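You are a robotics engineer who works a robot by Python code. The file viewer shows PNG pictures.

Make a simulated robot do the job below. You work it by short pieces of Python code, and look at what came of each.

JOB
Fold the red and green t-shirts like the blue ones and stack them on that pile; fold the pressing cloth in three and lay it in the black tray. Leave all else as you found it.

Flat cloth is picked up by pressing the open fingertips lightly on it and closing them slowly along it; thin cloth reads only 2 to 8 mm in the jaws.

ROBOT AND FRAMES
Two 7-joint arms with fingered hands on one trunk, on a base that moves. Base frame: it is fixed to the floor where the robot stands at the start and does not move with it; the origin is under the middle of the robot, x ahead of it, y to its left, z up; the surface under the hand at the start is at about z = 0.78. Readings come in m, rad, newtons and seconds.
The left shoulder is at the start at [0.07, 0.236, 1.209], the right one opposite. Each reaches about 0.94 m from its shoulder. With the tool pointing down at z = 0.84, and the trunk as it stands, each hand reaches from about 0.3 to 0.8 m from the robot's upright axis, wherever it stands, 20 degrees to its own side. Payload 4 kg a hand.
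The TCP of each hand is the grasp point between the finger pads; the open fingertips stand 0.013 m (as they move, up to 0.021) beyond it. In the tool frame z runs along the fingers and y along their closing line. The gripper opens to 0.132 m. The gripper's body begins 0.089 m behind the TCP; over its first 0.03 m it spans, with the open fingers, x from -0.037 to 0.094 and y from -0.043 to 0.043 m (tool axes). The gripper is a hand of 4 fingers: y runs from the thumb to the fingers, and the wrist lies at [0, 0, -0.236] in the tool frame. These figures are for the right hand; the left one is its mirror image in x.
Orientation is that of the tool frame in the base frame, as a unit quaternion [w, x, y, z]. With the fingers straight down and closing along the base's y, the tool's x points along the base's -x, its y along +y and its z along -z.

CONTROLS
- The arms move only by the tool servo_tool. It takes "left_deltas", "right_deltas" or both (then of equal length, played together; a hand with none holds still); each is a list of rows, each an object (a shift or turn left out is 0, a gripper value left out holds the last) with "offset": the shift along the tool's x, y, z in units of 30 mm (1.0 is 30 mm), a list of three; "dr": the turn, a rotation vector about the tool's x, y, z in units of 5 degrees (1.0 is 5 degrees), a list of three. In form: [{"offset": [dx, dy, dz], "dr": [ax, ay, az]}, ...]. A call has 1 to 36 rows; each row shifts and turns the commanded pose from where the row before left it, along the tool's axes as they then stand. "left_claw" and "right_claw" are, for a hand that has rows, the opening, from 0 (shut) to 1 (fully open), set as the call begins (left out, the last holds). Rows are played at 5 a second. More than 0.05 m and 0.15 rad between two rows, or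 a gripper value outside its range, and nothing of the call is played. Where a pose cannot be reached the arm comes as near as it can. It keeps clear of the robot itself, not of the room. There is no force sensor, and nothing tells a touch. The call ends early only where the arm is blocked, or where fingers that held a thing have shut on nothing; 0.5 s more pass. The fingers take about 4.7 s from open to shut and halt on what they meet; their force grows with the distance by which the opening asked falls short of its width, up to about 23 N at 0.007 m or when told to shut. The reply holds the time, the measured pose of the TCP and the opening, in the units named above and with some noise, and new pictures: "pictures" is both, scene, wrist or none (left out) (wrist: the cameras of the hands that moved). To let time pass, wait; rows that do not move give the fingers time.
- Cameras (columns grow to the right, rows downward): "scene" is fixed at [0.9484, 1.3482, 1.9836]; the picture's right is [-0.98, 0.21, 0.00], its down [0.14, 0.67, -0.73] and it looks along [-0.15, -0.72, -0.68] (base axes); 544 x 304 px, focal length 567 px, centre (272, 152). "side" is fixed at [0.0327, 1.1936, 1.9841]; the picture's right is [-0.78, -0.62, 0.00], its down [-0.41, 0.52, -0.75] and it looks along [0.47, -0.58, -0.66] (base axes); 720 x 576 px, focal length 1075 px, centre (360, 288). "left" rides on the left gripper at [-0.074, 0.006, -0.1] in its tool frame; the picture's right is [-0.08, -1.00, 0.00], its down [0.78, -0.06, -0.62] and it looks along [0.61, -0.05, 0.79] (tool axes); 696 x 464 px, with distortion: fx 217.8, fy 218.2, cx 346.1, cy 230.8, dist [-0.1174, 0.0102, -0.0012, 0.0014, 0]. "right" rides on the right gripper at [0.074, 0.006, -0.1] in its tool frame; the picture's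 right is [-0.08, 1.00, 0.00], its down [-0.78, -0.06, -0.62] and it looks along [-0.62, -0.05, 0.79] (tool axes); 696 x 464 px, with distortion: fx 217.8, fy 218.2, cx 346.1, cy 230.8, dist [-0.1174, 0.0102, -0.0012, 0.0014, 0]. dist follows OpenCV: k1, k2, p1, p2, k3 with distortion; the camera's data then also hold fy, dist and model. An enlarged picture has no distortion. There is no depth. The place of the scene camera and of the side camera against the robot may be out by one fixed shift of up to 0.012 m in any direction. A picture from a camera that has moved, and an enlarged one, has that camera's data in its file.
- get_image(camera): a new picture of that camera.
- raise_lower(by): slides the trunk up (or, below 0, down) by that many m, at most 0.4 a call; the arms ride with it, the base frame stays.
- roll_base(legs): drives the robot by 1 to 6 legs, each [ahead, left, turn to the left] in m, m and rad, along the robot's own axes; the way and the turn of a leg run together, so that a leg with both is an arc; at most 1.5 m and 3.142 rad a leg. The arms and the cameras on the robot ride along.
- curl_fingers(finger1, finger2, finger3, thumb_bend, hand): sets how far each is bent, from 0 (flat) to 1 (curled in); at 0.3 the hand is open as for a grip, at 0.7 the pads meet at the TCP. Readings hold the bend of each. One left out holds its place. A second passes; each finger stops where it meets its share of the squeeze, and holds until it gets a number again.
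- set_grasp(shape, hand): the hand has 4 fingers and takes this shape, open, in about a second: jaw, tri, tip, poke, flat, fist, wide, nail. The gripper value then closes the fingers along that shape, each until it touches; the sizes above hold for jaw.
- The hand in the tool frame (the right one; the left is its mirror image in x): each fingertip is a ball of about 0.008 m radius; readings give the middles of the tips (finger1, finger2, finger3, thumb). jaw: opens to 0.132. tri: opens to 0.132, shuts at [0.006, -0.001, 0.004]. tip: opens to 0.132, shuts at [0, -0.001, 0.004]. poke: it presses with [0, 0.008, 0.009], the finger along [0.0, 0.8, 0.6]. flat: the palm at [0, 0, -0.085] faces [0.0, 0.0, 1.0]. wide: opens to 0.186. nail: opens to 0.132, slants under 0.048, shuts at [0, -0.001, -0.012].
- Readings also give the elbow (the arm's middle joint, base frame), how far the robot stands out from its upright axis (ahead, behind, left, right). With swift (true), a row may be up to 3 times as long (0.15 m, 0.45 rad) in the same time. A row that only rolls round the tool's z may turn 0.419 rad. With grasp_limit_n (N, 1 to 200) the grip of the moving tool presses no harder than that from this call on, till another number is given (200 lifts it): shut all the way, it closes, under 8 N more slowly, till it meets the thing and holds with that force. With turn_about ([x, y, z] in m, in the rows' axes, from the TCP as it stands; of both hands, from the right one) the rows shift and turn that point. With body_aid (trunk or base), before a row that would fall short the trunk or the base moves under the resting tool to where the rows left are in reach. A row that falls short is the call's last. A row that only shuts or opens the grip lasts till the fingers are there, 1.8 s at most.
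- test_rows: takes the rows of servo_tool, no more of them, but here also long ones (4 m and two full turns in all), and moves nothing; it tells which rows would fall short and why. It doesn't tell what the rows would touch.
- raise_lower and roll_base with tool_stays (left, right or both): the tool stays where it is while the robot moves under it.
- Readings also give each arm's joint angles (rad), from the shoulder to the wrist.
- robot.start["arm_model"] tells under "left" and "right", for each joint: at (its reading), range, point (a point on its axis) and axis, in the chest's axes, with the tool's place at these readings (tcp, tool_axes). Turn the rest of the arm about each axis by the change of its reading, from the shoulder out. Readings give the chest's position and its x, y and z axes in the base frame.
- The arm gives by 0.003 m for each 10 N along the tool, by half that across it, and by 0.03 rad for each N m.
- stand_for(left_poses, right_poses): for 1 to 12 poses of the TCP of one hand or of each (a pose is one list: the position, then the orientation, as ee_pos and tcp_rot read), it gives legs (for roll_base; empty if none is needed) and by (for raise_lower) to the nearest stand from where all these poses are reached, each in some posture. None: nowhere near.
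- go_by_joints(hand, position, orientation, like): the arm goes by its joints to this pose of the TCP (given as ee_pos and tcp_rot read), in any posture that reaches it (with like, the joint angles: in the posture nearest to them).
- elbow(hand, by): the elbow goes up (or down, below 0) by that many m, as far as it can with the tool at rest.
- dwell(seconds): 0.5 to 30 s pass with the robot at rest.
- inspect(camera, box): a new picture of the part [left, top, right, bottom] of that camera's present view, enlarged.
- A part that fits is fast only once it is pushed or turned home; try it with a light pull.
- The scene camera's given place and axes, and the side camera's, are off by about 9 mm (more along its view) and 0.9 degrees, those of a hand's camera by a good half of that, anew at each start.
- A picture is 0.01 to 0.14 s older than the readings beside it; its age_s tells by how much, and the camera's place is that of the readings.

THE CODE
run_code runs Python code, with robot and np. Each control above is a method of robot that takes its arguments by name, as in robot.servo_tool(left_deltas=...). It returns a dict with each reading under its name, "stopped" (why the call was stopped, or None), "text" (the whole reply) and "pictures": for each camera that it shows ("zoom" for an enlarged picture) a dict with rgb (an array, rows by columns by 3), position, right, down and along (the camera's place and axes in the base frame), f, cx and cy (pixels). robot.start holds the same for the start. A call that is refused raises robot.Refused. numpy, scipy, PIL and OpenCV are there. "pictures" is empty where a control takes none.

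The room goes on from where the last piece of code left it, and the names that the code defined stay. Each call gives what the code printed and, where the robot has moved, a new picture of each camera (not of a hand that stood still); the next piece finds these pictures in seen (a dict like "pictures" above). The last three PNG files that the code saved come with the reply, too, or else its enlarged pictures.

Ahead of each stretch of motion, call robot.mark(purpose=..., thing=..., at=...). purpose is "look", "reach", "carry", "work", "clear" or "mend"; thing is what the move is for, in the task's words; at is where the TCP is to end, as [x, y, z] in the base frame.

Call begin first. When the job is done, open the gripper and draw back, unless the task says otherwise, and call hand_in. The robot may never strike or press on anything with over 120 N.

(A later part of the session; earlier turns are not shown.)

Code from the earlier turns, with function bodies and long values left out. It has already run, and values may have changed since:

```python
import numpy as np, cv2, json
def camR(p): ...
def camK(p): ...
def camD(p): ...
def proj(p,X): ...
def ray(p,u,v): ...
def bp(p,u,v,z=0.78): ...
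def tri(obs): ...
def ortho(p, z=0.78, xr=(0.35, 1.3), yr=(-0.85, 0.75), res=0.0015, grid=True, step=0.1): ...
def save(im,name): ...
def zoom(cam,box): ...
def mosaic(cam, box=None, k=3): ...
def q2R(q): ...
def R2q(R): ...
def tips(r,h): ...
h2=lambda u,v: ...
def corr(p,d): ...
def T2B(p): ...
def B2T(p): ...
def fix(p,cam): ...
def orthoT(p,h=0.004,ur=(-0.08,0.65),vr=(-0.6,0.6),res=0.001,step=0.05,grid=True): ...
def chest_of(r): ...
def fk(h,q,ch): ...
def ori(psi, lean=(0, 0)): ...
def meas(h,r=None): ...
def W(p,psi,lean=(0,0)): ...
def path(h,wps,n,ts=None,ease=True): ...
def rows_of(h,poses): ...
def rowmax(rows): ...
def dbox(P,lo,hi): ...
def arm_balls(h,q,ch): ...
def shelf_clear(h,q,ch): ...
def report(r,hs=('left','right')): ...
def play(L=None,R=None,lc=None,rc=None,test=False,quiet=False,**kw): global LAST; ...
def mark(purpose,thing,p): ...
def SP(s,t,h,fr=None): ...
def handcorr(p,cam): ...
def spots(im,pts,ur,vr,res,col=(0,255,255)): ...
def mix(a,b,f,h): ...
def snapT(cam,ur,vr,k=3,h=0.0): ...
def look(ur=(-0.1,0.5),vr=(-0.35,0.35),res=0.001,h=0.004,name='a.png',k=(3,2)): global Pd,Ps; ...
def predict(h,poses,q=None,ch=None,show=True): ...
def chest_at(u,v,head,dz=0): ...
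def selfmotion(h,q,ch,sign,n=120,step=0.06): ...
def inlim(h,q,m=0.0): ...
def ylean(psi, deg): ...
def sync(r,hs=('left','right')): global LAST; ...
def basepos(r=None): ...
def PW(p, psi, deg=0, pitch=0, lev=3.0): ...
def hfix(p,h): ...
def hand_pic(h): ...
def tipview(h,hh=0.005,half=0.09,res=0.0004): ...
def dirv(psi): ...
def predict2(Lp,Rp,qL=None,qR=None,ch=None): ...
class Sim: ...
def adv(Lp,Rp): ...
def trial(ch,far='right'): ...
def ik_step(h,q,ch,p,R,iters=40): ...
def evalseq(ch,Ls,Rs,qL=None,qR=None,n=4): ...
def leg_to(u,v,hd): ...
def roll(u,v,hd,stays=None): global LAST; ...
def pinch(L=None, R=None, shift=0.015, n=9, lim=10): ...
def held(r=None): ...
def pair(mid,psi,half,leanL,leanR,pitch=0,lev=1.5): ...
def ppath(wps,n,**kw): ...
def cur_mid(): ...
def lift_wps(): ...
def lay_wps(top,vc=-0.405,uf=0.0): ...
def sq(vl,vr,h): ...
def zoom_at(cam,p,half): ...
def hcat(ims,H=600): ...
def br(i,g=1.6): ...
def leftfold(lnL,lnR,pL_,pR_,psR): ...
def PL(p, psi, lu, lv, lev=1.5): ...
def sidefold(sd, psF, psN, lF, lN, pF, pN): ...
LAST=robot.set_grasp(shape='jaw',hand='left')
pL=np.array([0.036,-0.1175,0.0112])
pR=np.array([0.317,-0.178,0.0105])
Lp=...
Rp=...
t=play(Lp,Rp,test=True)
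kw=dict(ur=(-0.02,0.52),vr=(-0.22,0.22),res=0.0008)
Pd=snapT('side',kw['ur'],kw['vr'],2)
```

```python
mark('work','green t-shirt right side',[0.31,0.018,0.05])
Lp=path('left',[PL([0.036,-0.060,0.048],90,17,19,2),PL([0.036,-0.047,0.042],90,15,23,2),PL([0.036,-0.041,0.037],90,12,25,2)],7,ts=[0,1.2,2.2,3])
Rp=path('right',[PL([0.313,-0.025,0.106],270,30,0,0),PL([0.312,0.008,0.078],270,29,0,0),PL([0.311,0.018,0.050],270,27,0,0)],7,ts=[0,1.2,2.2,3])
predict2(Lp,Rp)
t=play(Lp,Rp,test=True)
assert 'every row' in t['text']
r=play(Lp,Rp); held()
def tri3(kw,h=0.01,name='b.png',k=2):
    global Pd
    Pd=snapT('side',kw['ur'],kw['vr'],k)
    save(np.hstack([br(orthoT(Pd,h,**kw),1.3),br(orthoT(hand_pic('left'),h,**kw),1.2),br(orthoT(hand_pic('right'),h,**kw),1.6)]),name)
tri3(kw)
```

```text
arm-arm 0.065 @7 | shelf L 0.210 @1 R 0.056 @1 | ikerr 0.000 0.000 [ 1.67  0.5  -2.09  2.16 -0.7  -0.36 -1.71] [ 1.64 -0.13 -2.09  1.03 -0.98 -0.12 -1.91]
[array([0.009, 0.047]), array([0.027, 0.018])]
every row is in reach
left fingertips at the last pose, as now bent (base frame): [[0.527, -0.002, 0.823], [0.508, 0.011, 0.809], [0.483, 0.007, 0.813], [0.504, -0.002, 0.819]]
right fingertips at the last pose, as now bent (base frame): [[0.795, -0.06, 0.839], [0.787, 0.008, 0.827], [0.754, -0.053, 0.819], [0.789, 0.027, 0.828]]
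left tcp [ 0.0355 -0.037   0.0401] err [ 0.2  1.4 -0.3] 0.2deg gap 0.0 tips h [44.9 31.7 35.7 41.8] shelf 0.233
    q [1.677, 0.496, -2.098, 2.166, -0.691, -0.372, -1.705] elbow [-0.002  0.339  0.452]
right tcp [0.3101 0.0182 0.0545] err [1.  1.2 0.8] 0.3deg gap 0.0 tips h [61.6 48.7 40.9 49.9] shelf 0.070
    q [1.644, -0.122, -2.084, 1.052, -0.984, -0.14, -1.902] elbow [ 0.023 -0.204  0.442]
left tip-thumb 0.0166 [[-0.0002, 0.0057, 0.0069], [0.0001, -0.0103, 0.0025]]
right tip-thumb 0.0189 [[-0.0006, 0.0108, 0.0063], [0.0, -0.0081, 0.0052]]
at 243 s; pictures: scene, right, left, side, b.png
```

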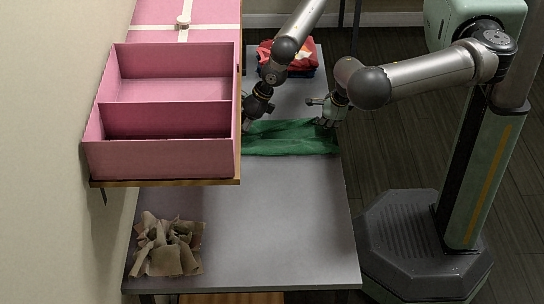

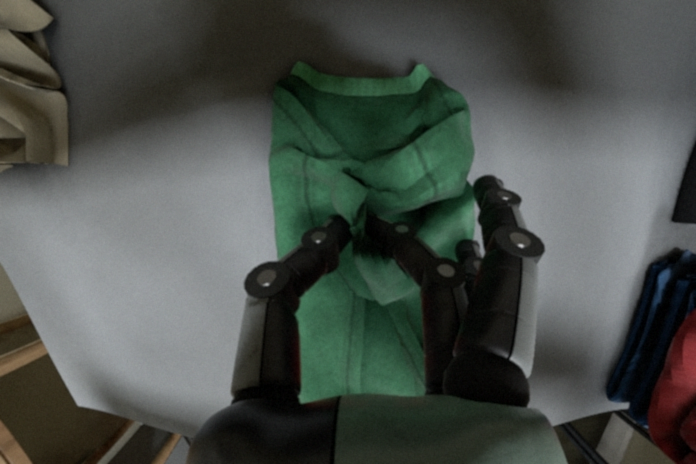

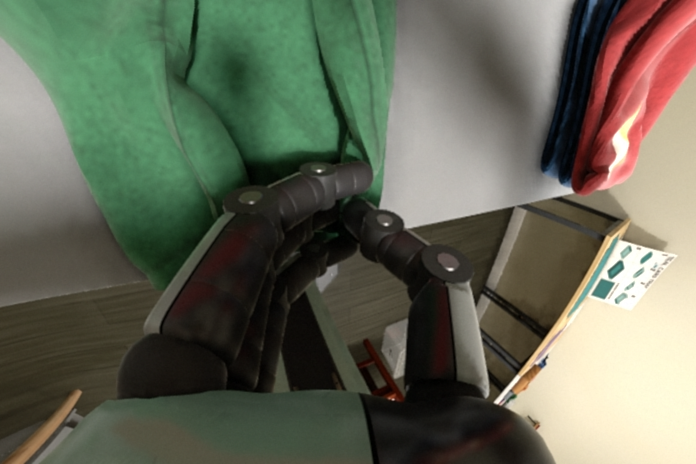

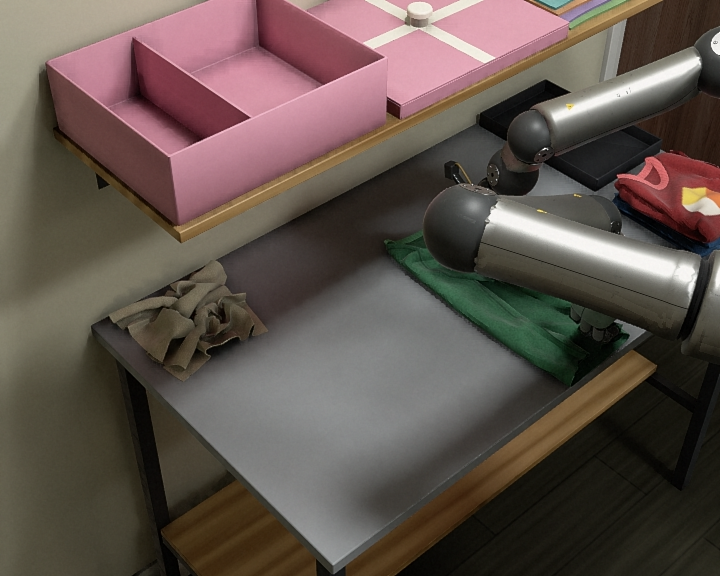

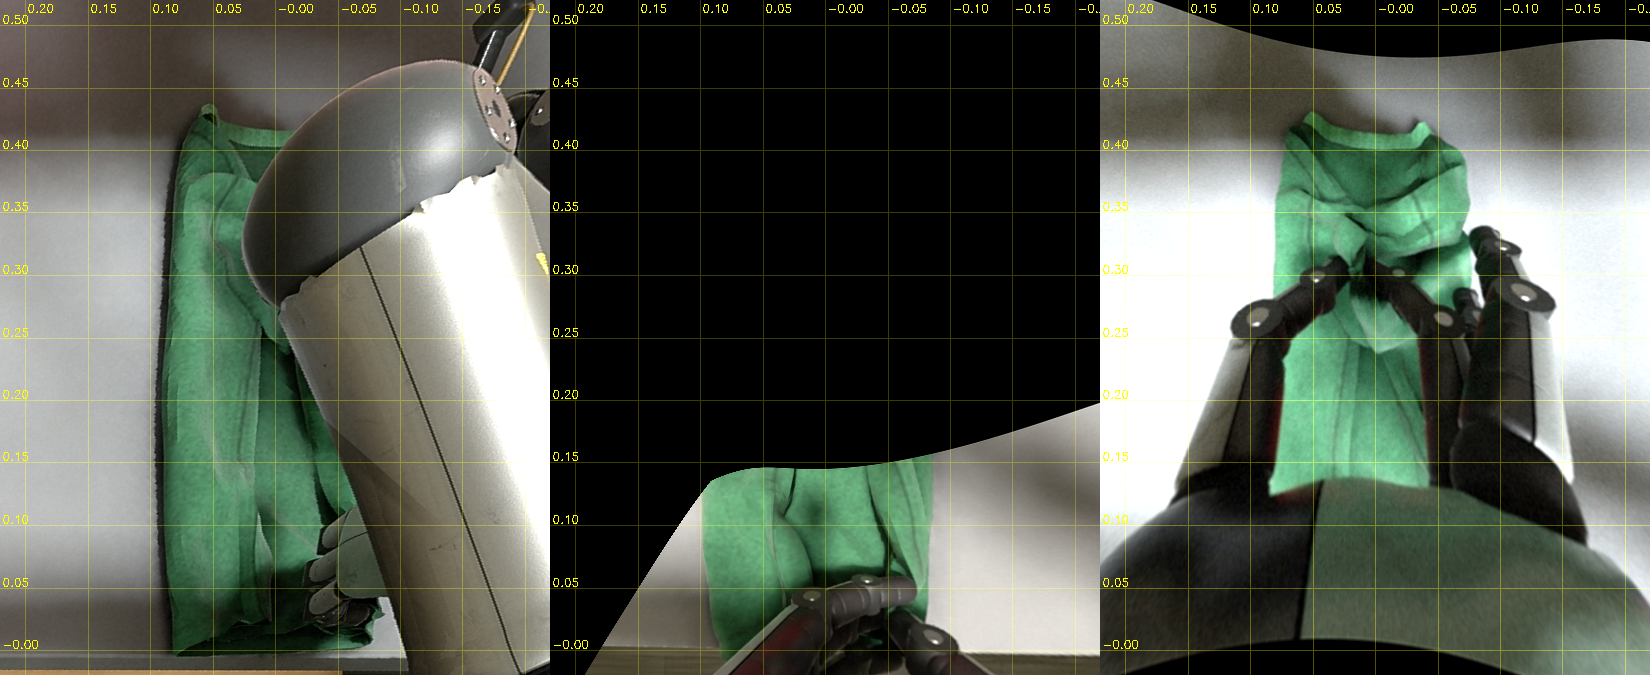

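```python
mark('clear','green t-shirt right side',[0.2,-0.05,0.13])
Lp=path('left',[PL([0.036,-0.035,0.038],90,12,22,2),PL([0.036,-0.020,0.045],90,12,18,2),PL([0.038,0.0,0.08],96,11,14,2),PL([0.045,0.07,0.115],118,8,10,2)],13,ts=[0,4,7,10,13],ease=False)
Rp=path('right',[PL([0.311,0.020,0.051],270,27,0,0),PL([0.309,0.028,0.060],270,27,0,0),PL([0.288,0.02,0.10],270,26,-2,0),PL([0.21,-0.04,0.135],256,19,-5,0)],13,ts=[0,4,7,10,13],ease=False)
predict2(Lp,Rp)
t=play(Lp,Rp,test=True)
assert 'every row' in t['text']
r=play(Lp,Rp,lc=0.036,rc=0.036)
tri3(kw,0.012)
save(br(robot.inspect(camera='scene',box=[230,95,370,175])['pictures']['zoom']['rgb'],1.4),'c.png')
```

```text
arm-arm 0.046 @11 | shelf L 0.213 @13 R 0.067 @8 | ikerr 0.000 0.000 [ 1.95  0.53 -2.03  2.26 -1.12 -0.1  -0.99] [ 1.81  0.17 -1.88  1.59 -1.24 -0.11 -1.49]
[array([0.032, 0.135]), array([0.045, 0.087])]
every row is in reach
left fingertips at the last pose, as now bent (base frame): [[0.556, 0.116, 0.898], [0.531, 0.121, 0.888], [0.512, 0.104, 0.892], [0.536, 0.105, 0.895]]
right fingertips at the last pose, as now bent (base frame): [[0.67, -0.102, 0.914], [0.675, -0.032, 0.91], [0.63, -0.085, 0.9], [0.681, -0.014, 0.913]]
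left tcp [0.0441 0.0716 0.118 ] err [ 0.4  0.5 -1. ] 0.1deg gap 0.0342 tips h [112.3 109.7 105.1 117.6] shelf 0.214
    q [1.958, 0.527, -2.033, 2.272, -1.126, -0.106, -0.981] elbow [-0.024  0.349  0.538]
right tcp [ 0.2092 -0.0411  0.1398] err [ 0.8 -0.1  0.9] 0.2deg gap 0.0358 tips h [149.6 132.4 135.5 138.6] shelf 0.078
    q [1.812, 0.18, -1.873, 1.611, -1.248, -0.12, -1.478] elbow [ 0.021 -0.306  0.506]
at 246 s; pictures: scene, right, left, side, b.png, c.png
```

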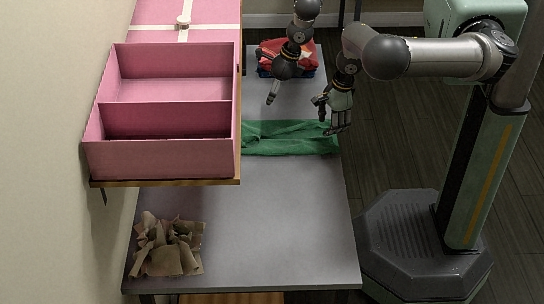

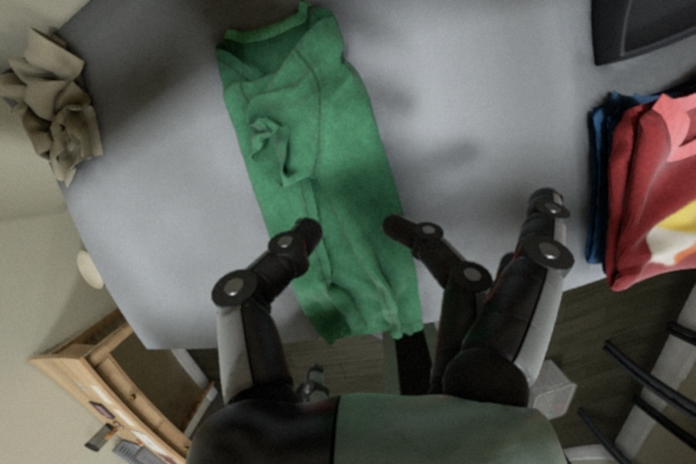

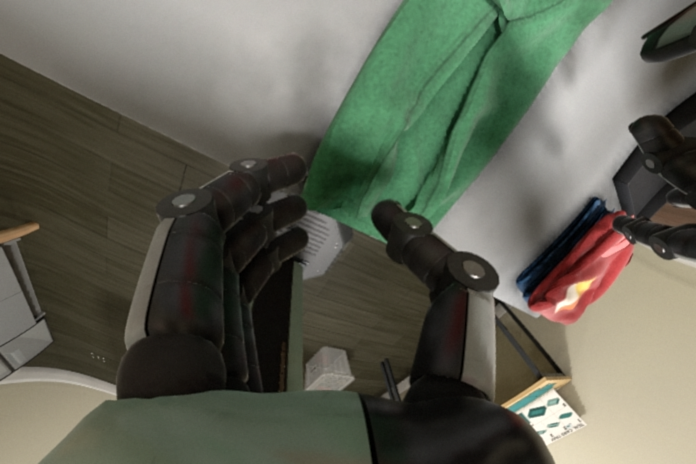

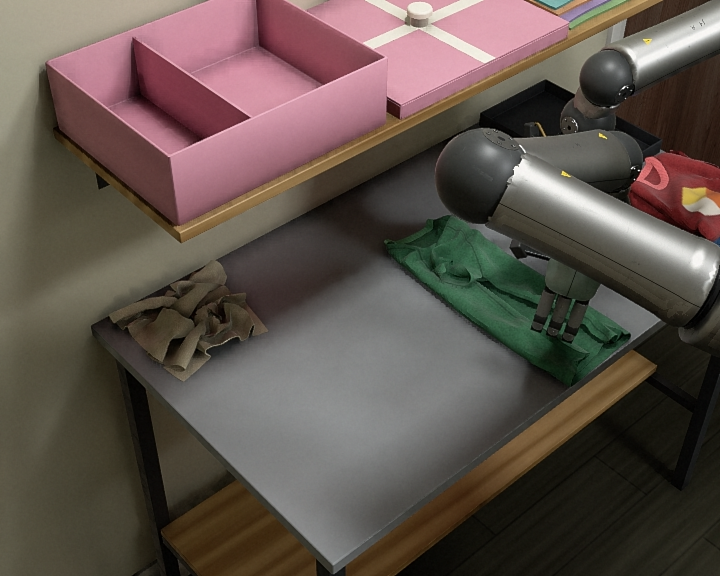

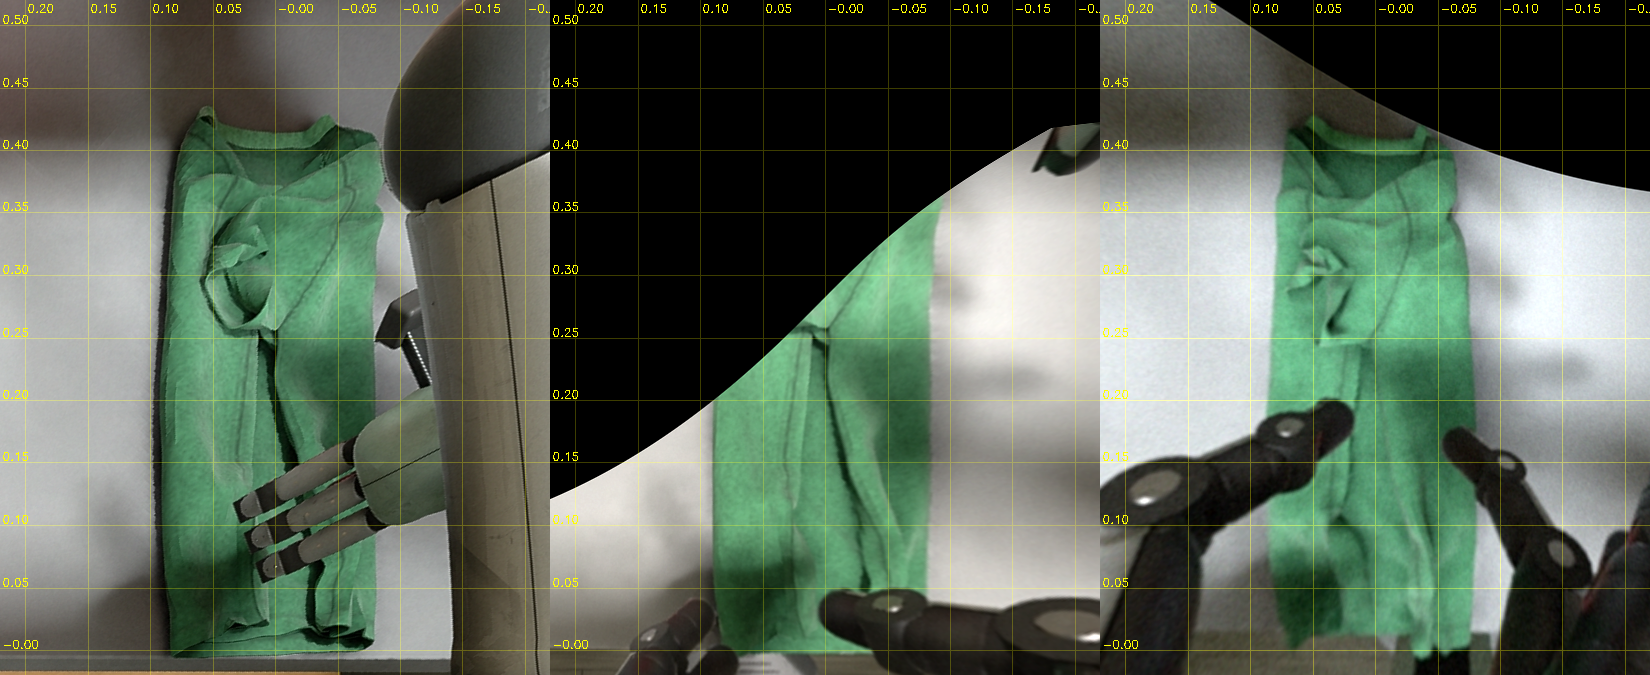

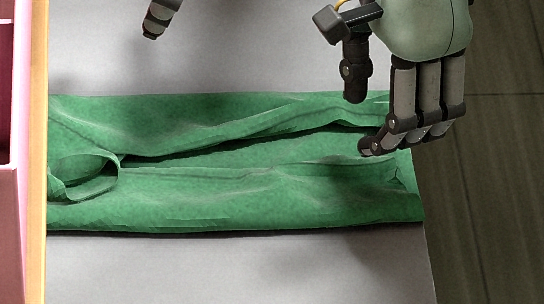

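```python
print(basepos()); report(LAST)
VM=0.002
def hemseq(pit,ub):
    return [pair([0.02,VM,0.07],180,0.062,10,-10,pit*0.8,0),pair([0.012,VM,0.01],180,0.059,10,-10,pit,0),pair([-0.006,VM,0.016],180,0.059,10,-10,pit,0),
            pair([ub*0.7,VM,0.08],180,0.059,10,-10,pit*0.4,0),pair([ub,VM,0.18],180,0.059,10,-10,0,0),pair([0.05,VM,0.205],180,0.059,10,-10,0,0),pair([0.15,VM,0.15],180,0.059,10,-10,0,0),pair([0.21,VM,0.06],180,0.059,10,-10,0,0),pair([0.245,VM,0.06],180,0.059,10,-10,-8,0)]
for base in [(-0.39,-0.04,0),(-0.42,0.0,0)]:
    for pit in (-12,-20):
        for ub in (-0.04,-0.08):
            w=hemseq(pit,ub); print(base,pit,ub,np.round(evalseq(chest_at(*base),[a for a,b in w],[b for a,b in w],n=3),3))
w=hemseq(-18,-0.07)
t=play([a for a,b in w],[b for a,b in w],test=True)
```

```text
[-0.3906 -0.0407  0.3492]
left tcp [0.0441 0.0716 0.118 ] err [ 0.4  0.5 -1. ] 0.1deg gap 0.0342 tips h [112.3 109.7 105.1 117.6] shelf 0.214
    q [1.958, 0.527, -2.033, 2.272, -1.126, -0.106, -0.981] elbow [-0.024  0.349  0.538]
right tcp [ 0.2092 -0.0411  0.1398] err [ 0.8 -0.1  0.9] 0.2deg gap 0.0358 tips h [149.6 132.4 135.5 138.6] shelf 0.078
    q [1.812, 0.18, -1.873, 1.611, -1.248, -0.12, -1.478] elbow [ 0.021 -0.306  0.506]
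(-0.39, -0.04, 0) -12 -0.04 [0.    0.078 0.048 0.021]
(-0.39, -0.04, 0) -12 -0.08 [0.037 0.02  0.048 0.021]
(-0.39, -0.04, 0) -20 -0.04 [0.    0.078 0.049 0.019]
(-0.39, -0.04, 0) -20 -0.08 [0.036 0.02  0.049 0.019]
(-0.42, 0.0, 0) -12 -0.04 [0.    0.139 0.05  0.021]
(-0.42, 0.0, 0) -12 -0.08 [0.    0.098 0.05  0.021]
(-0.42, 0.0, 0) -20 -0.04 [0.    0.141 0.05  0.019]
(-0.42, 0.0, 0) -20 -0.08 [0.    0.098 0.05  0.019]
[array([0.123, 1.129]), array([0.202, 1.402])]
left hand would fall short: row 5 (row 5: joint 4, 5 at its end (1 is at the shoulder); short by 0.069 m and 0.07 rad; another posture of the arm reaches the last pose; with body_aid the robot looks for a place from which the rows are in reach)
left fingertips at the last pose, as now bent (base frame): [[0.706, 0.099, 0.827], [0.702, 0.077, 0.832], [0.699, 0.054, 0.835], [0.754, 0.07, 0.841]]
right fingertips at the last pose, as now bent (base frame): [[0.604, -0.049, 0.835], [0.684, -0.038, 0.833], [0.61, -0.005, 0.844], [0.736, -0.048, 0.842]]
at 246 s; pictures: scene, side
```

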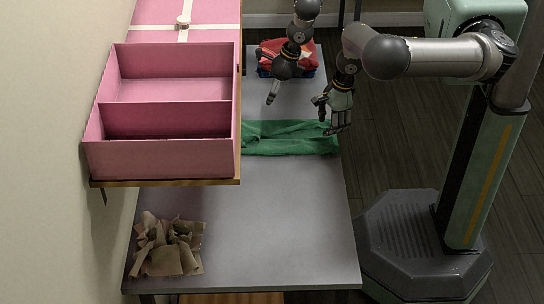

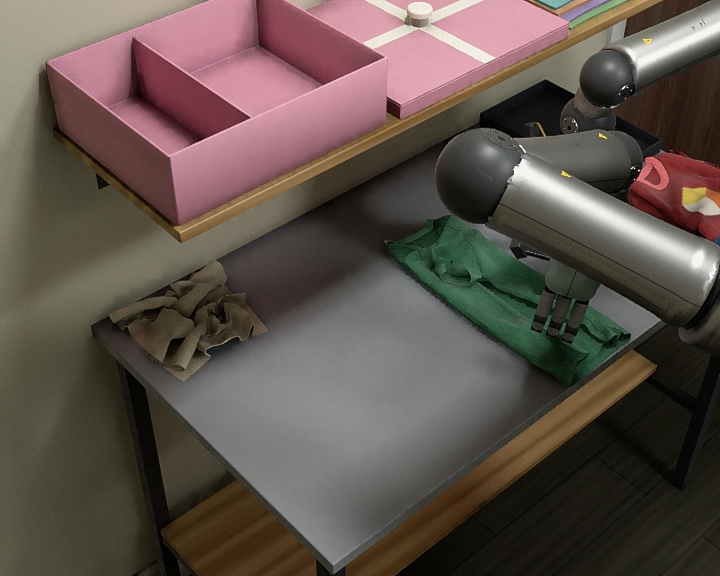

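```python
mark('reach','green t-shirt hem',[0.016,VM,0.06])
roll(-0.42,0.0,0)
LAST=robot.set_grasp(shape='jaw',hand='right')
w1=pair([0.016,VM,0.062],180,0.061,10,-10,-18,0)
Lp=path('left',[PW([0.016,0.11,0.10],155,6,-8,0),w1[0]],16,ts=[0,1,2])
Rp=path('right',[PW([0.10,-0.09,0.125],215,-4,-12,0),w1[1]],16,ts=[0,1,2])
predict2(Lp,Rp)
t=play(Lp,Rp,test=True)
assert 'every row' in t['text']
r=play(Lp,Rp,lc=0.04,rc=0.04)
save(np.hstack([br(tipview('left',0.010),1.3),br(tipview('right',0.010),1.6)]),'a.png')
```

```text
base [-0.4171 -0.0004  0.0627]
left tcp [0.014  0.1105 0.1189] err [0. 0. 0.] 0.0deg gap 0.0342 tips h [113.2 110.6 106.  118.6] shelf 0.241
    q [1.958, 0.529, -2.033, 2.272, -1.124, -0.105, -0.981] elbow [-0.052  0.387  0.539]
right tcp [ 0.1788 -0.0026  0.1404] err [0. 0. 0.] 0.0deg gap 0.0358 tips h [150.6 133.1 136.3 139.2] shelf 0.096
    q [1.812, 0.178, -1.874, 1.609, -1.25, -0.119, -1.48] elbow [-0.009 -0.266  0.507]
arm-arm 0.023 @16 | shelf L 0.240 @1 R 0.098 @1 | ikerr 0.000 0.000 [ 1.73  0.48 -2.02  2.26 -1.06 -0.45  0.14] [ 1.54  0.53 -1.8   2.24 -1.25 -0.5   0.11]
[array([0.012, 0.1  ]), array([0.022, 0.116])]
every row is in reach
left fingertips at the last pose, as now bent (base frame): [[0.482, 0.136, 0.825], [0.478, 0.114, 0.83], [0.475, 0.091, 0.833], [0.528, 0.109, 0.847]]
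right fingertips at the last pose, as now bent (base frame): [[0.41, -0.015, 0.811], [0.416, 0.007, 0.815], [0.417, 0.029, 0.819], [0.55, -0.023, 0.86]]
left tcp [0.0146 0.0633 0.0655] err [ 0.9 -0.4 -0.1] 0.3deg gap 0.0378 tips h [47.7 51.2 56.  70.4] shelf 0.264
    q [1.735, 0.482, -2.016, 2.262, -1.061, -0.454, 0.143] elbow [-0.029  0.372  0.472]
right tcp [ 0.0141 -0.0597  0.0653] err [ 0.4 -0.1 -0.3] 0.2deg gap 0.0404 tips h [48.1 51.9 56.3 70.3] shelf 0.262
    q [1.593, 0.525, -1.854, 2.253, -1.203, -0.492, 0.113] elbow [-0.033 -0.383  0.432]
at 253 s; pictures: scene, right, left, side, a.png
```

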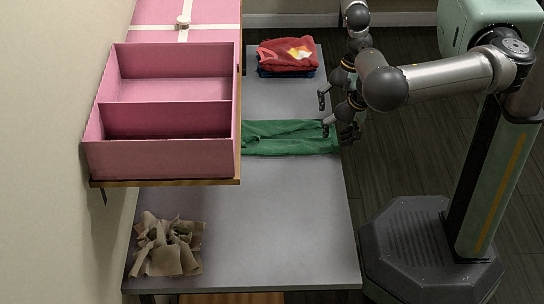

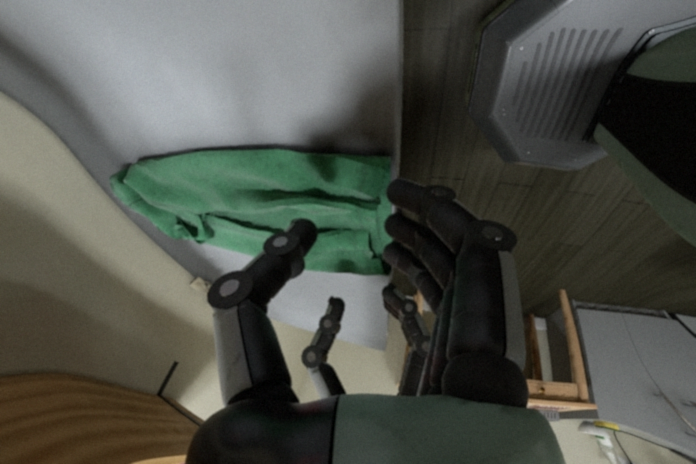

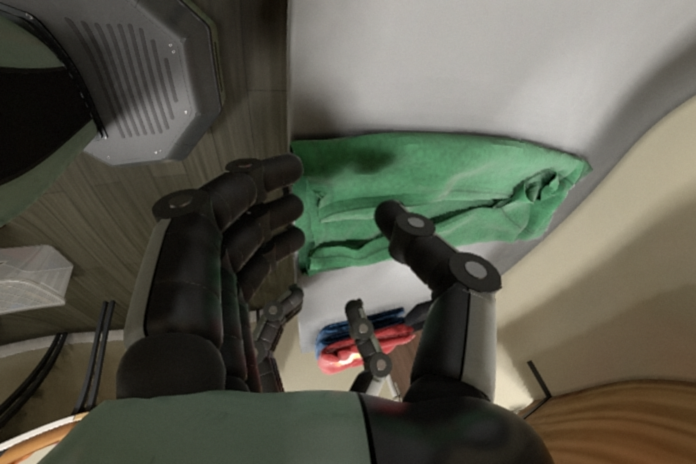

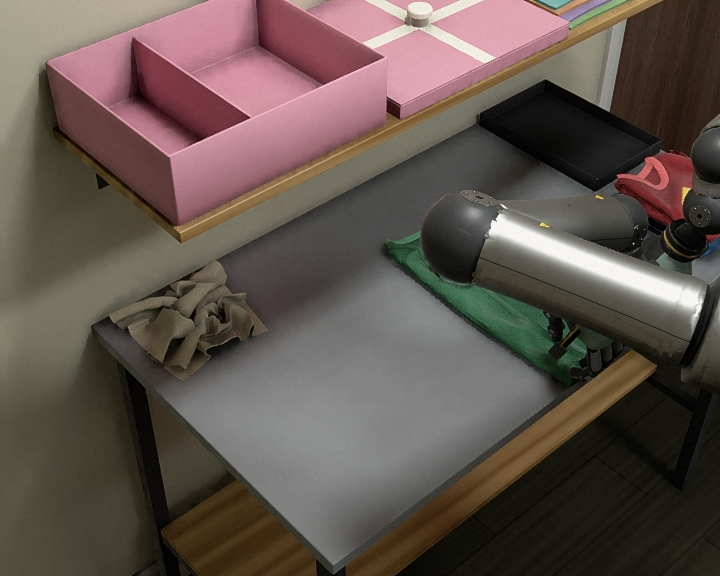

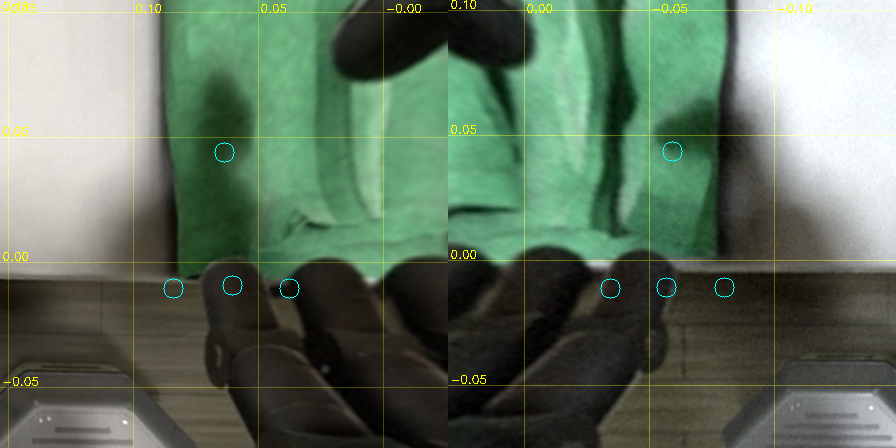

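```python
def hp(u,hL,hR,pit=-18): return PW([u,0.0615,hL],180,10,pit,0),PW([u,-0.0565,hR],180,-10,pit,0)
mark('reach','green t-shirt hem',[0.009,VM,0.01])
Lp,Rp=ppath([hp(0.009,0.032,0.03),hp(0.009,0.0095,0.0068)],6)
predict2(Lp,Rp)
r=play(Lp,Rp)
print(B2T(tips(LAST,'left')).round(4),B2T(tips(LAST,'right')).round(4))
save(np.hstack([br(tipview('left',0.010),1.3),br(tipview('right',0.010),1.6)]),'a.png')
```

```text
arm-arm 0.019 @4 | shelf L 0.253 @6 R 0.259 @3 | ikerr 0.000 0.000 [ 1.61  0.46 -2.08  2.19 -0.97 -0.57  0.06] [ 1.48  0.5  -1.92  2.17 -1.11 -0.61  0.02]
left tcp [0.0072 0.0614 0.0128] err [ 0.4 -0.7 -0.3] 0.5deg gap 0.0382 tips h [-5.1 -1.5  3.3 18.5] shelf 0.254
    q [1.607, 0.466, -2.072, 2.197, -0.983, -0.578, 0.056] elbow [-0.025  0.368  0.43 ]
right tcp [ 0.0077 -0.0574  0.0097] err [ 0.9 -0.3 -0.7] 0.3deg gap 0.0404 tips h [-7.5 -3.7  0.8 14.7] shelf 0.262
    q [1.466, 0.511, -1.915, 2.176, -1.108, -0.623, 0.009] elbow [-0.035 -0.379  0.39 ]
[[-0.0178  0.0822 -0.0051]
 [-0.0169  0.0588 -0.0015]
 [-0.0181  0.036   0.0033]
 [ 0.037   0.0616  0.0185]] [[-0.0173 -0.0779 -0.0075]
 [-0.017  -0.0547 -0.0037]
 [-0.0178 -0.0324  0.0008]
 [ 0.0373 -0.0571  0.0147]]
at 255 s; pictures: scene, right, left, side, a.png
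```

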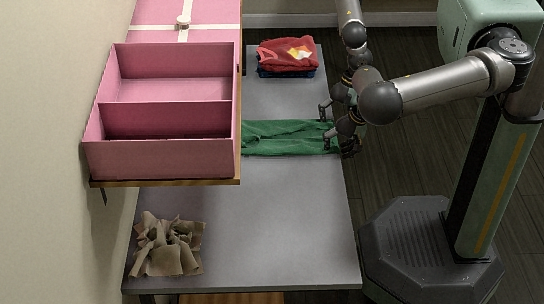

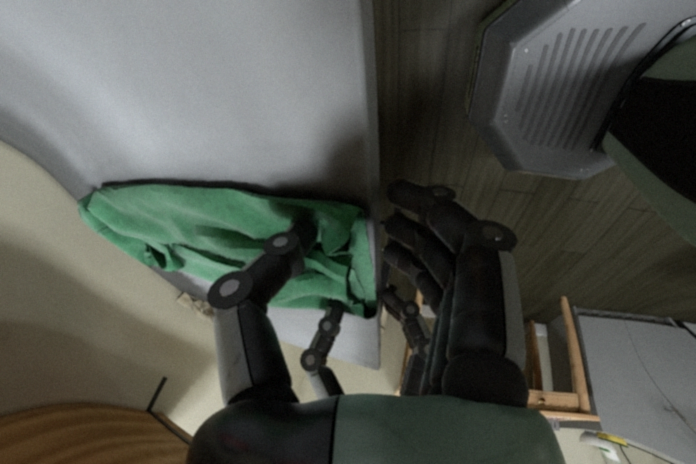

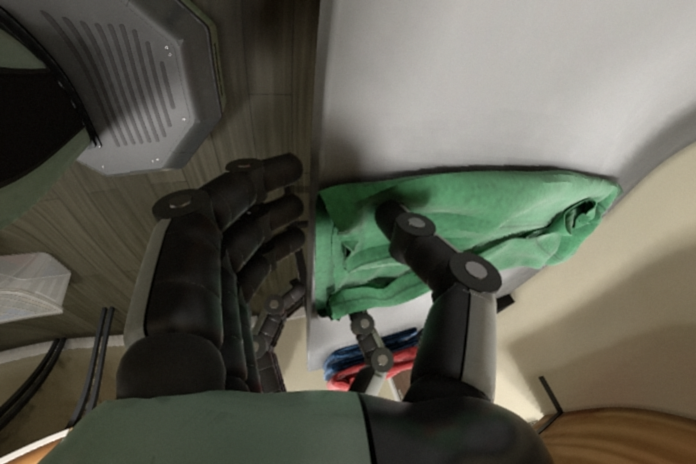

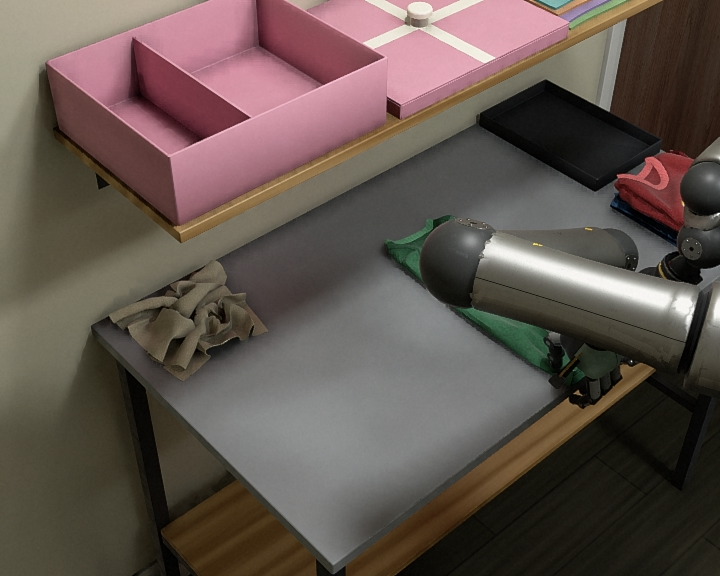

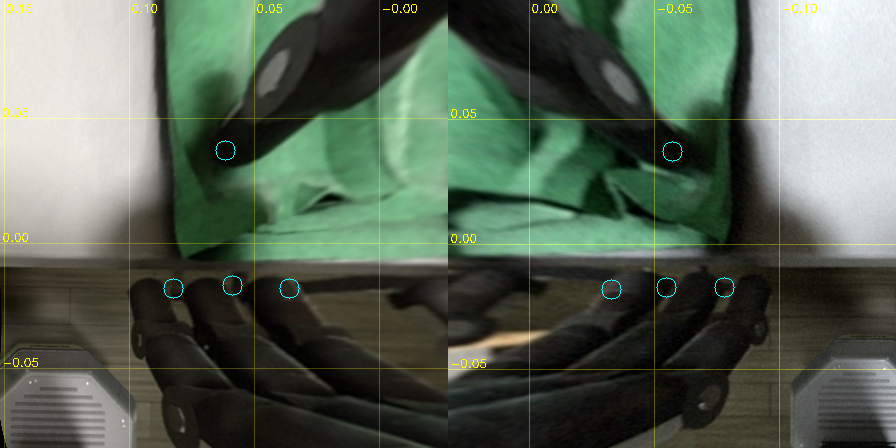

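```python
mark('work','green t-shirt hem',[-0.006,VM,0.012])
Lp,Rp=ppath([hp(0.008,0.0062,0.0030),hp(-0.0075,0.0120,0.0085),hp(-0.0075,0.0125,0.009)],10,ts=[0,1.2,8,10],ease=False)
r=play(Lp,Rp,lc=0,rc=0,grasp_limit_n=14); held()
mark('work','green t-shirt hem',[-0.075,VM,0.17])
Lp,Rp=ppath([hp(-0.018,0.036,0.033,-14),hp(-0.05,0.10,0.098,-6),hp(-0.078,0.165,0.163,0)],10,ts=[0,1,2.6,4.2])
predict2(Lp,Rp)
t=play(Lp,Rp,test=True)
assert 'every row' in t['text']
r=play(Lp,Rp); held()
kw=dict(ur=(-0.1,0.42),vr=(-0.2,0.2),res=0.0008)
tri3(kw,0.01)
```

```text
left tcp [-0.0097  0.0622  0.0161] err [-0.   0.1 -0. ] 0.3deg gap 0.011 tips h [ 7.4 11.3 12.  20.5] shelf 0.254
    q [1.606, 0.456, -2.072, 2.244, -1.014, -0.604, 0.117] elbow [-0.024  0.365  0.43 ]
right tcp [-0.0097 -0.0568  0.0122] err [ 0.1  0.3 -0.4] 0.3deg gap 0.0062 tips h [ 2.5  6.8 13.3 15.6] shelf 0.262
    q [1.464, 0.501, -1.918, 2.224, -1.14, -0.648, 0.072] elbow [-0.033 -0.376  0.389]
left tip-thumb 0.0209 [[0.0002, 0.0012, 0.0048], [-0.0003, -0.0194, 0.0015]]
right tip-thumb 0.0216 [[-0.0008, 0.0007, 0.0057], [0.0, -0.0207, 0.0031]]
arm-arm 0.020 @1 | shelf L 0.254 @1 R 0.260 @3 | ikerr 0.000 0.000 [ 1.93  0.56 -1.78  2.42 -1.16  0.14  0.31] [ 1.81  0.55 -1.65  2.4  -1.29  0.12  0.3 ]
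[array([0.025, 0.046]), array([0.026, 0.046])]
every row is in reach
left fingertips at the last pose, as now bent (base frame): [[0.412, 0.147, 0.937], [0.408, 0.125, 0.941], [0.393, 0.105, 0.946], [0.428, 0.122, 0.944]]
right fingertips at the last pose, as now bent (base frame): [[0.385, -0.013, 0.935], [0.391, 0.009, 0.939], [0.394, 0.031, 0.944], [0.411, 0.005, 0.941]]
left tcp [-0.079   0.0624  0.1691] err [ 0.   0.2 -0. ] 0.1deg gap 0.005 tips h [162.6 162.9 171.4 167.1] shelf 0.295
    q [1.939, 0.557, -1.778, 2.431, -1.159, 0.14, 0.328] elbow [-0.055  0.393  0.539]
right tcp [-0.0783 -0.0577  0.1669] err [ 0.7 -0.5 -0.2] 0.3deg gap 0.002 tips h [160.5 161.4 169.3 164.6] shelf 0.295
    q [1.843, 0.557, -1.682, 2.421, -1.25, 0.119, 0.314] elbow [-0.048 -0.392  0.514]
left tip-thumb 0.0199 [[-0.0002, 0.0029, 0.0063], [-0.0002, -0.0165, 0.002]]
right tip-thumb 0.0194 [[-0.0003, 0.0022, 0.0056], [-0.0006, -0.0169, 0.0025]]
at 260 s; pictures: scene, right, left, side, b.png
```

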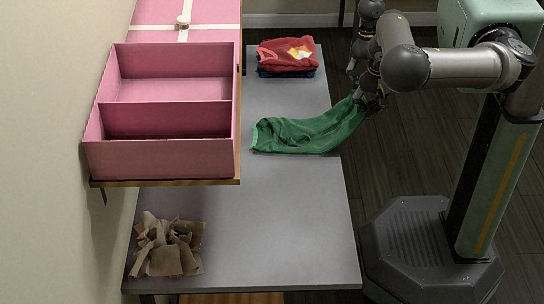

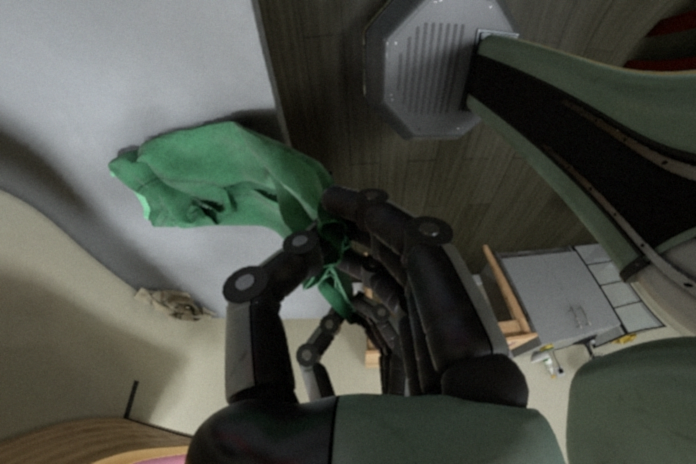

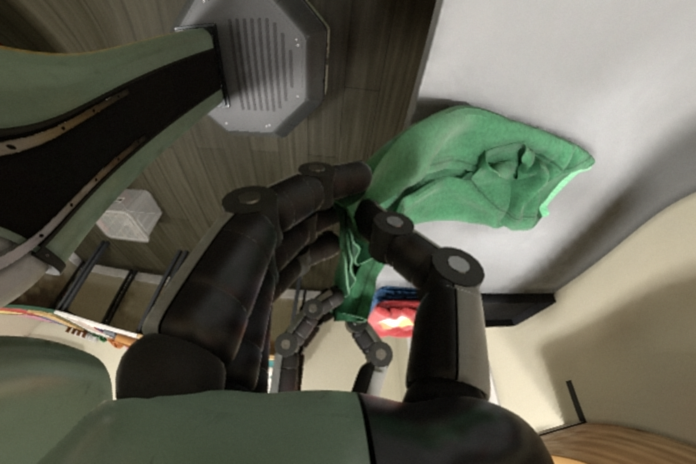

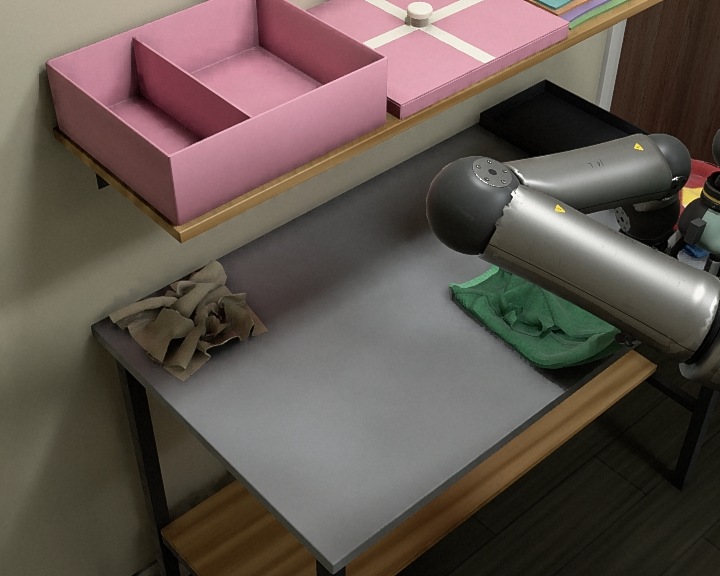

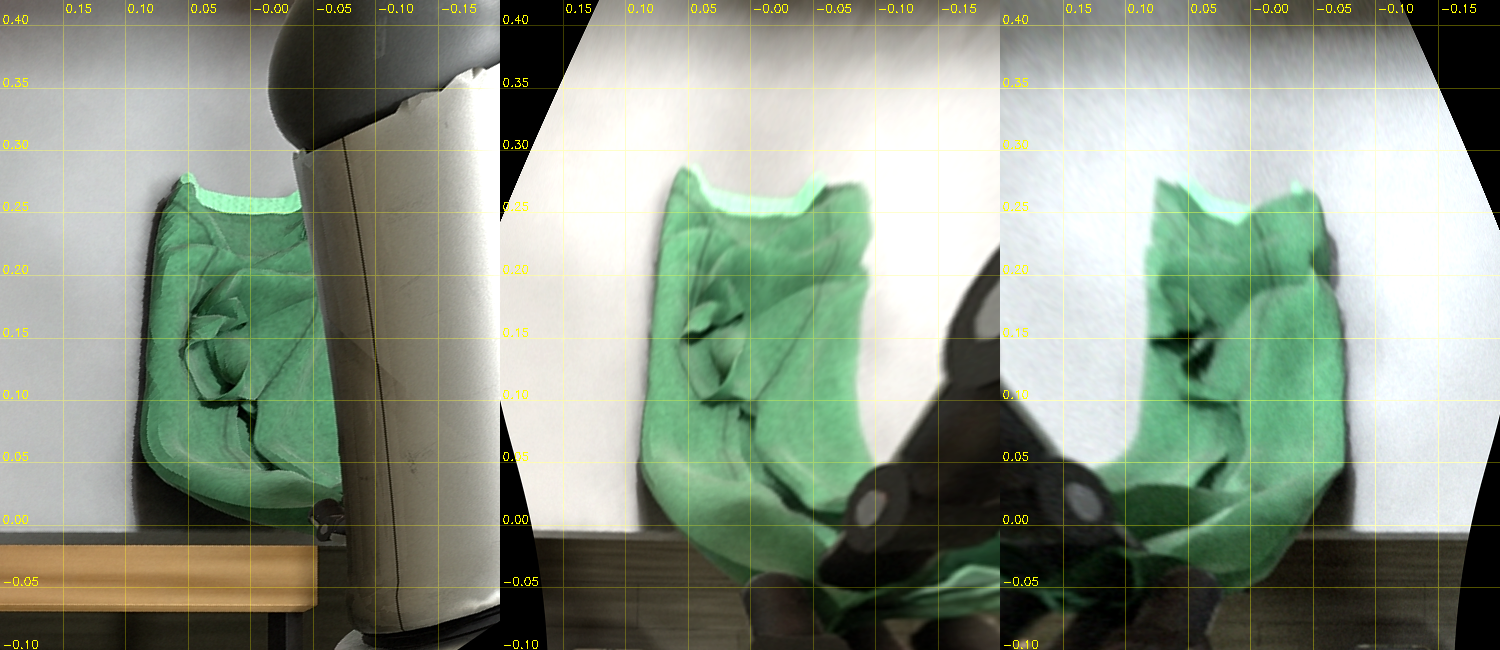

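```python
mark('work','green t-shirt half fold',[0.232,VM,0.06])
Lp,Rp=ppath([hp(0.015,0.203,0.201,0),hp(0.118,0.192,0.190,0),hp(0.188,0.146,0.144,-2),hp(0.222,0.095,0.093,-5),hp(0.231,0.060,0.058,-6)],16)
predict2(Lp,Rp)
t=play(Lp,Rp,test=True)
assert 'every row' in t['text']
r=play(Lp,Rp); held()
kw=dict(ur=(-0.05,0.37),vr=(-0.2,0.2),res=0.0008)
tri3(kw,0.015)
save(br(robot.inspect(camera='scene',box=[230,95,370,175])['pictures']['zoom']['rgb'],1.4),'c.png')
```

```text
arm-arm 0.022 @16 | shelf L 0.050 @14 R 0.050 @13 | ikerr 0.000 0.000 [ 1.7   0.26 -2.05  1.25 -0.97  0.26 -0.49] [ 1.66  0.25 -1.98  1.22 -1.03  0.22 -0.53]
[array([0.029, 0.024]), array([0.029, 0.024])]
every row is in reach
left fingertips at the last pose, as now bent (base frame): [[0.725, 0.097, 0.836], [0.711, 0.075, 0.835], [0.705, 0.054, 0.843], [0.73, 0.073, 0.841]]
right fingertips at the last pose, as now bent (base frame): [[0.698, -0.064, 0.833], [0.694, -0.04, 0.833], [0.704, -0.019, 0.841], [0.712, -0.044, 0.839]]
left tcp [0.2304 0.0613 0.0633] err [ 0.8 -0.9 -0.7] 0.2deg gap 0.005 tips h [57.6 56.8 65.  63. ] shelf 0.058
    q [1.721, 0.26, -2.065, 1.283, -0.956, 0.251, -0.464] elbow [-0.007  0.299  0.47 ]
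right tcp [ 0.2302 -0.0571  0.0605] err [ 0.6  0.1 -1.5] 0.3deg gap 0.002 tips h [54.9 54.8 63.4 59.9] shelf 0.057
    q [1.686, 0.262, -2.011, 1.257, -0.998, 0.225, -0.499] elbow [-0.007 -0.297  0.459]
left tip-thumb 0.0199 [[-0.0002, 0.0029, 0.0063], [-0.0002, -0.0165, 0.002]]
right tip-thumb 0.0194 [[-0.0003, 0.0022, 0.0056], [-0.0006, -0.0169, 0.0025]]
at 265 s; pictures: scene, right, left, side, b.png, c.png
```

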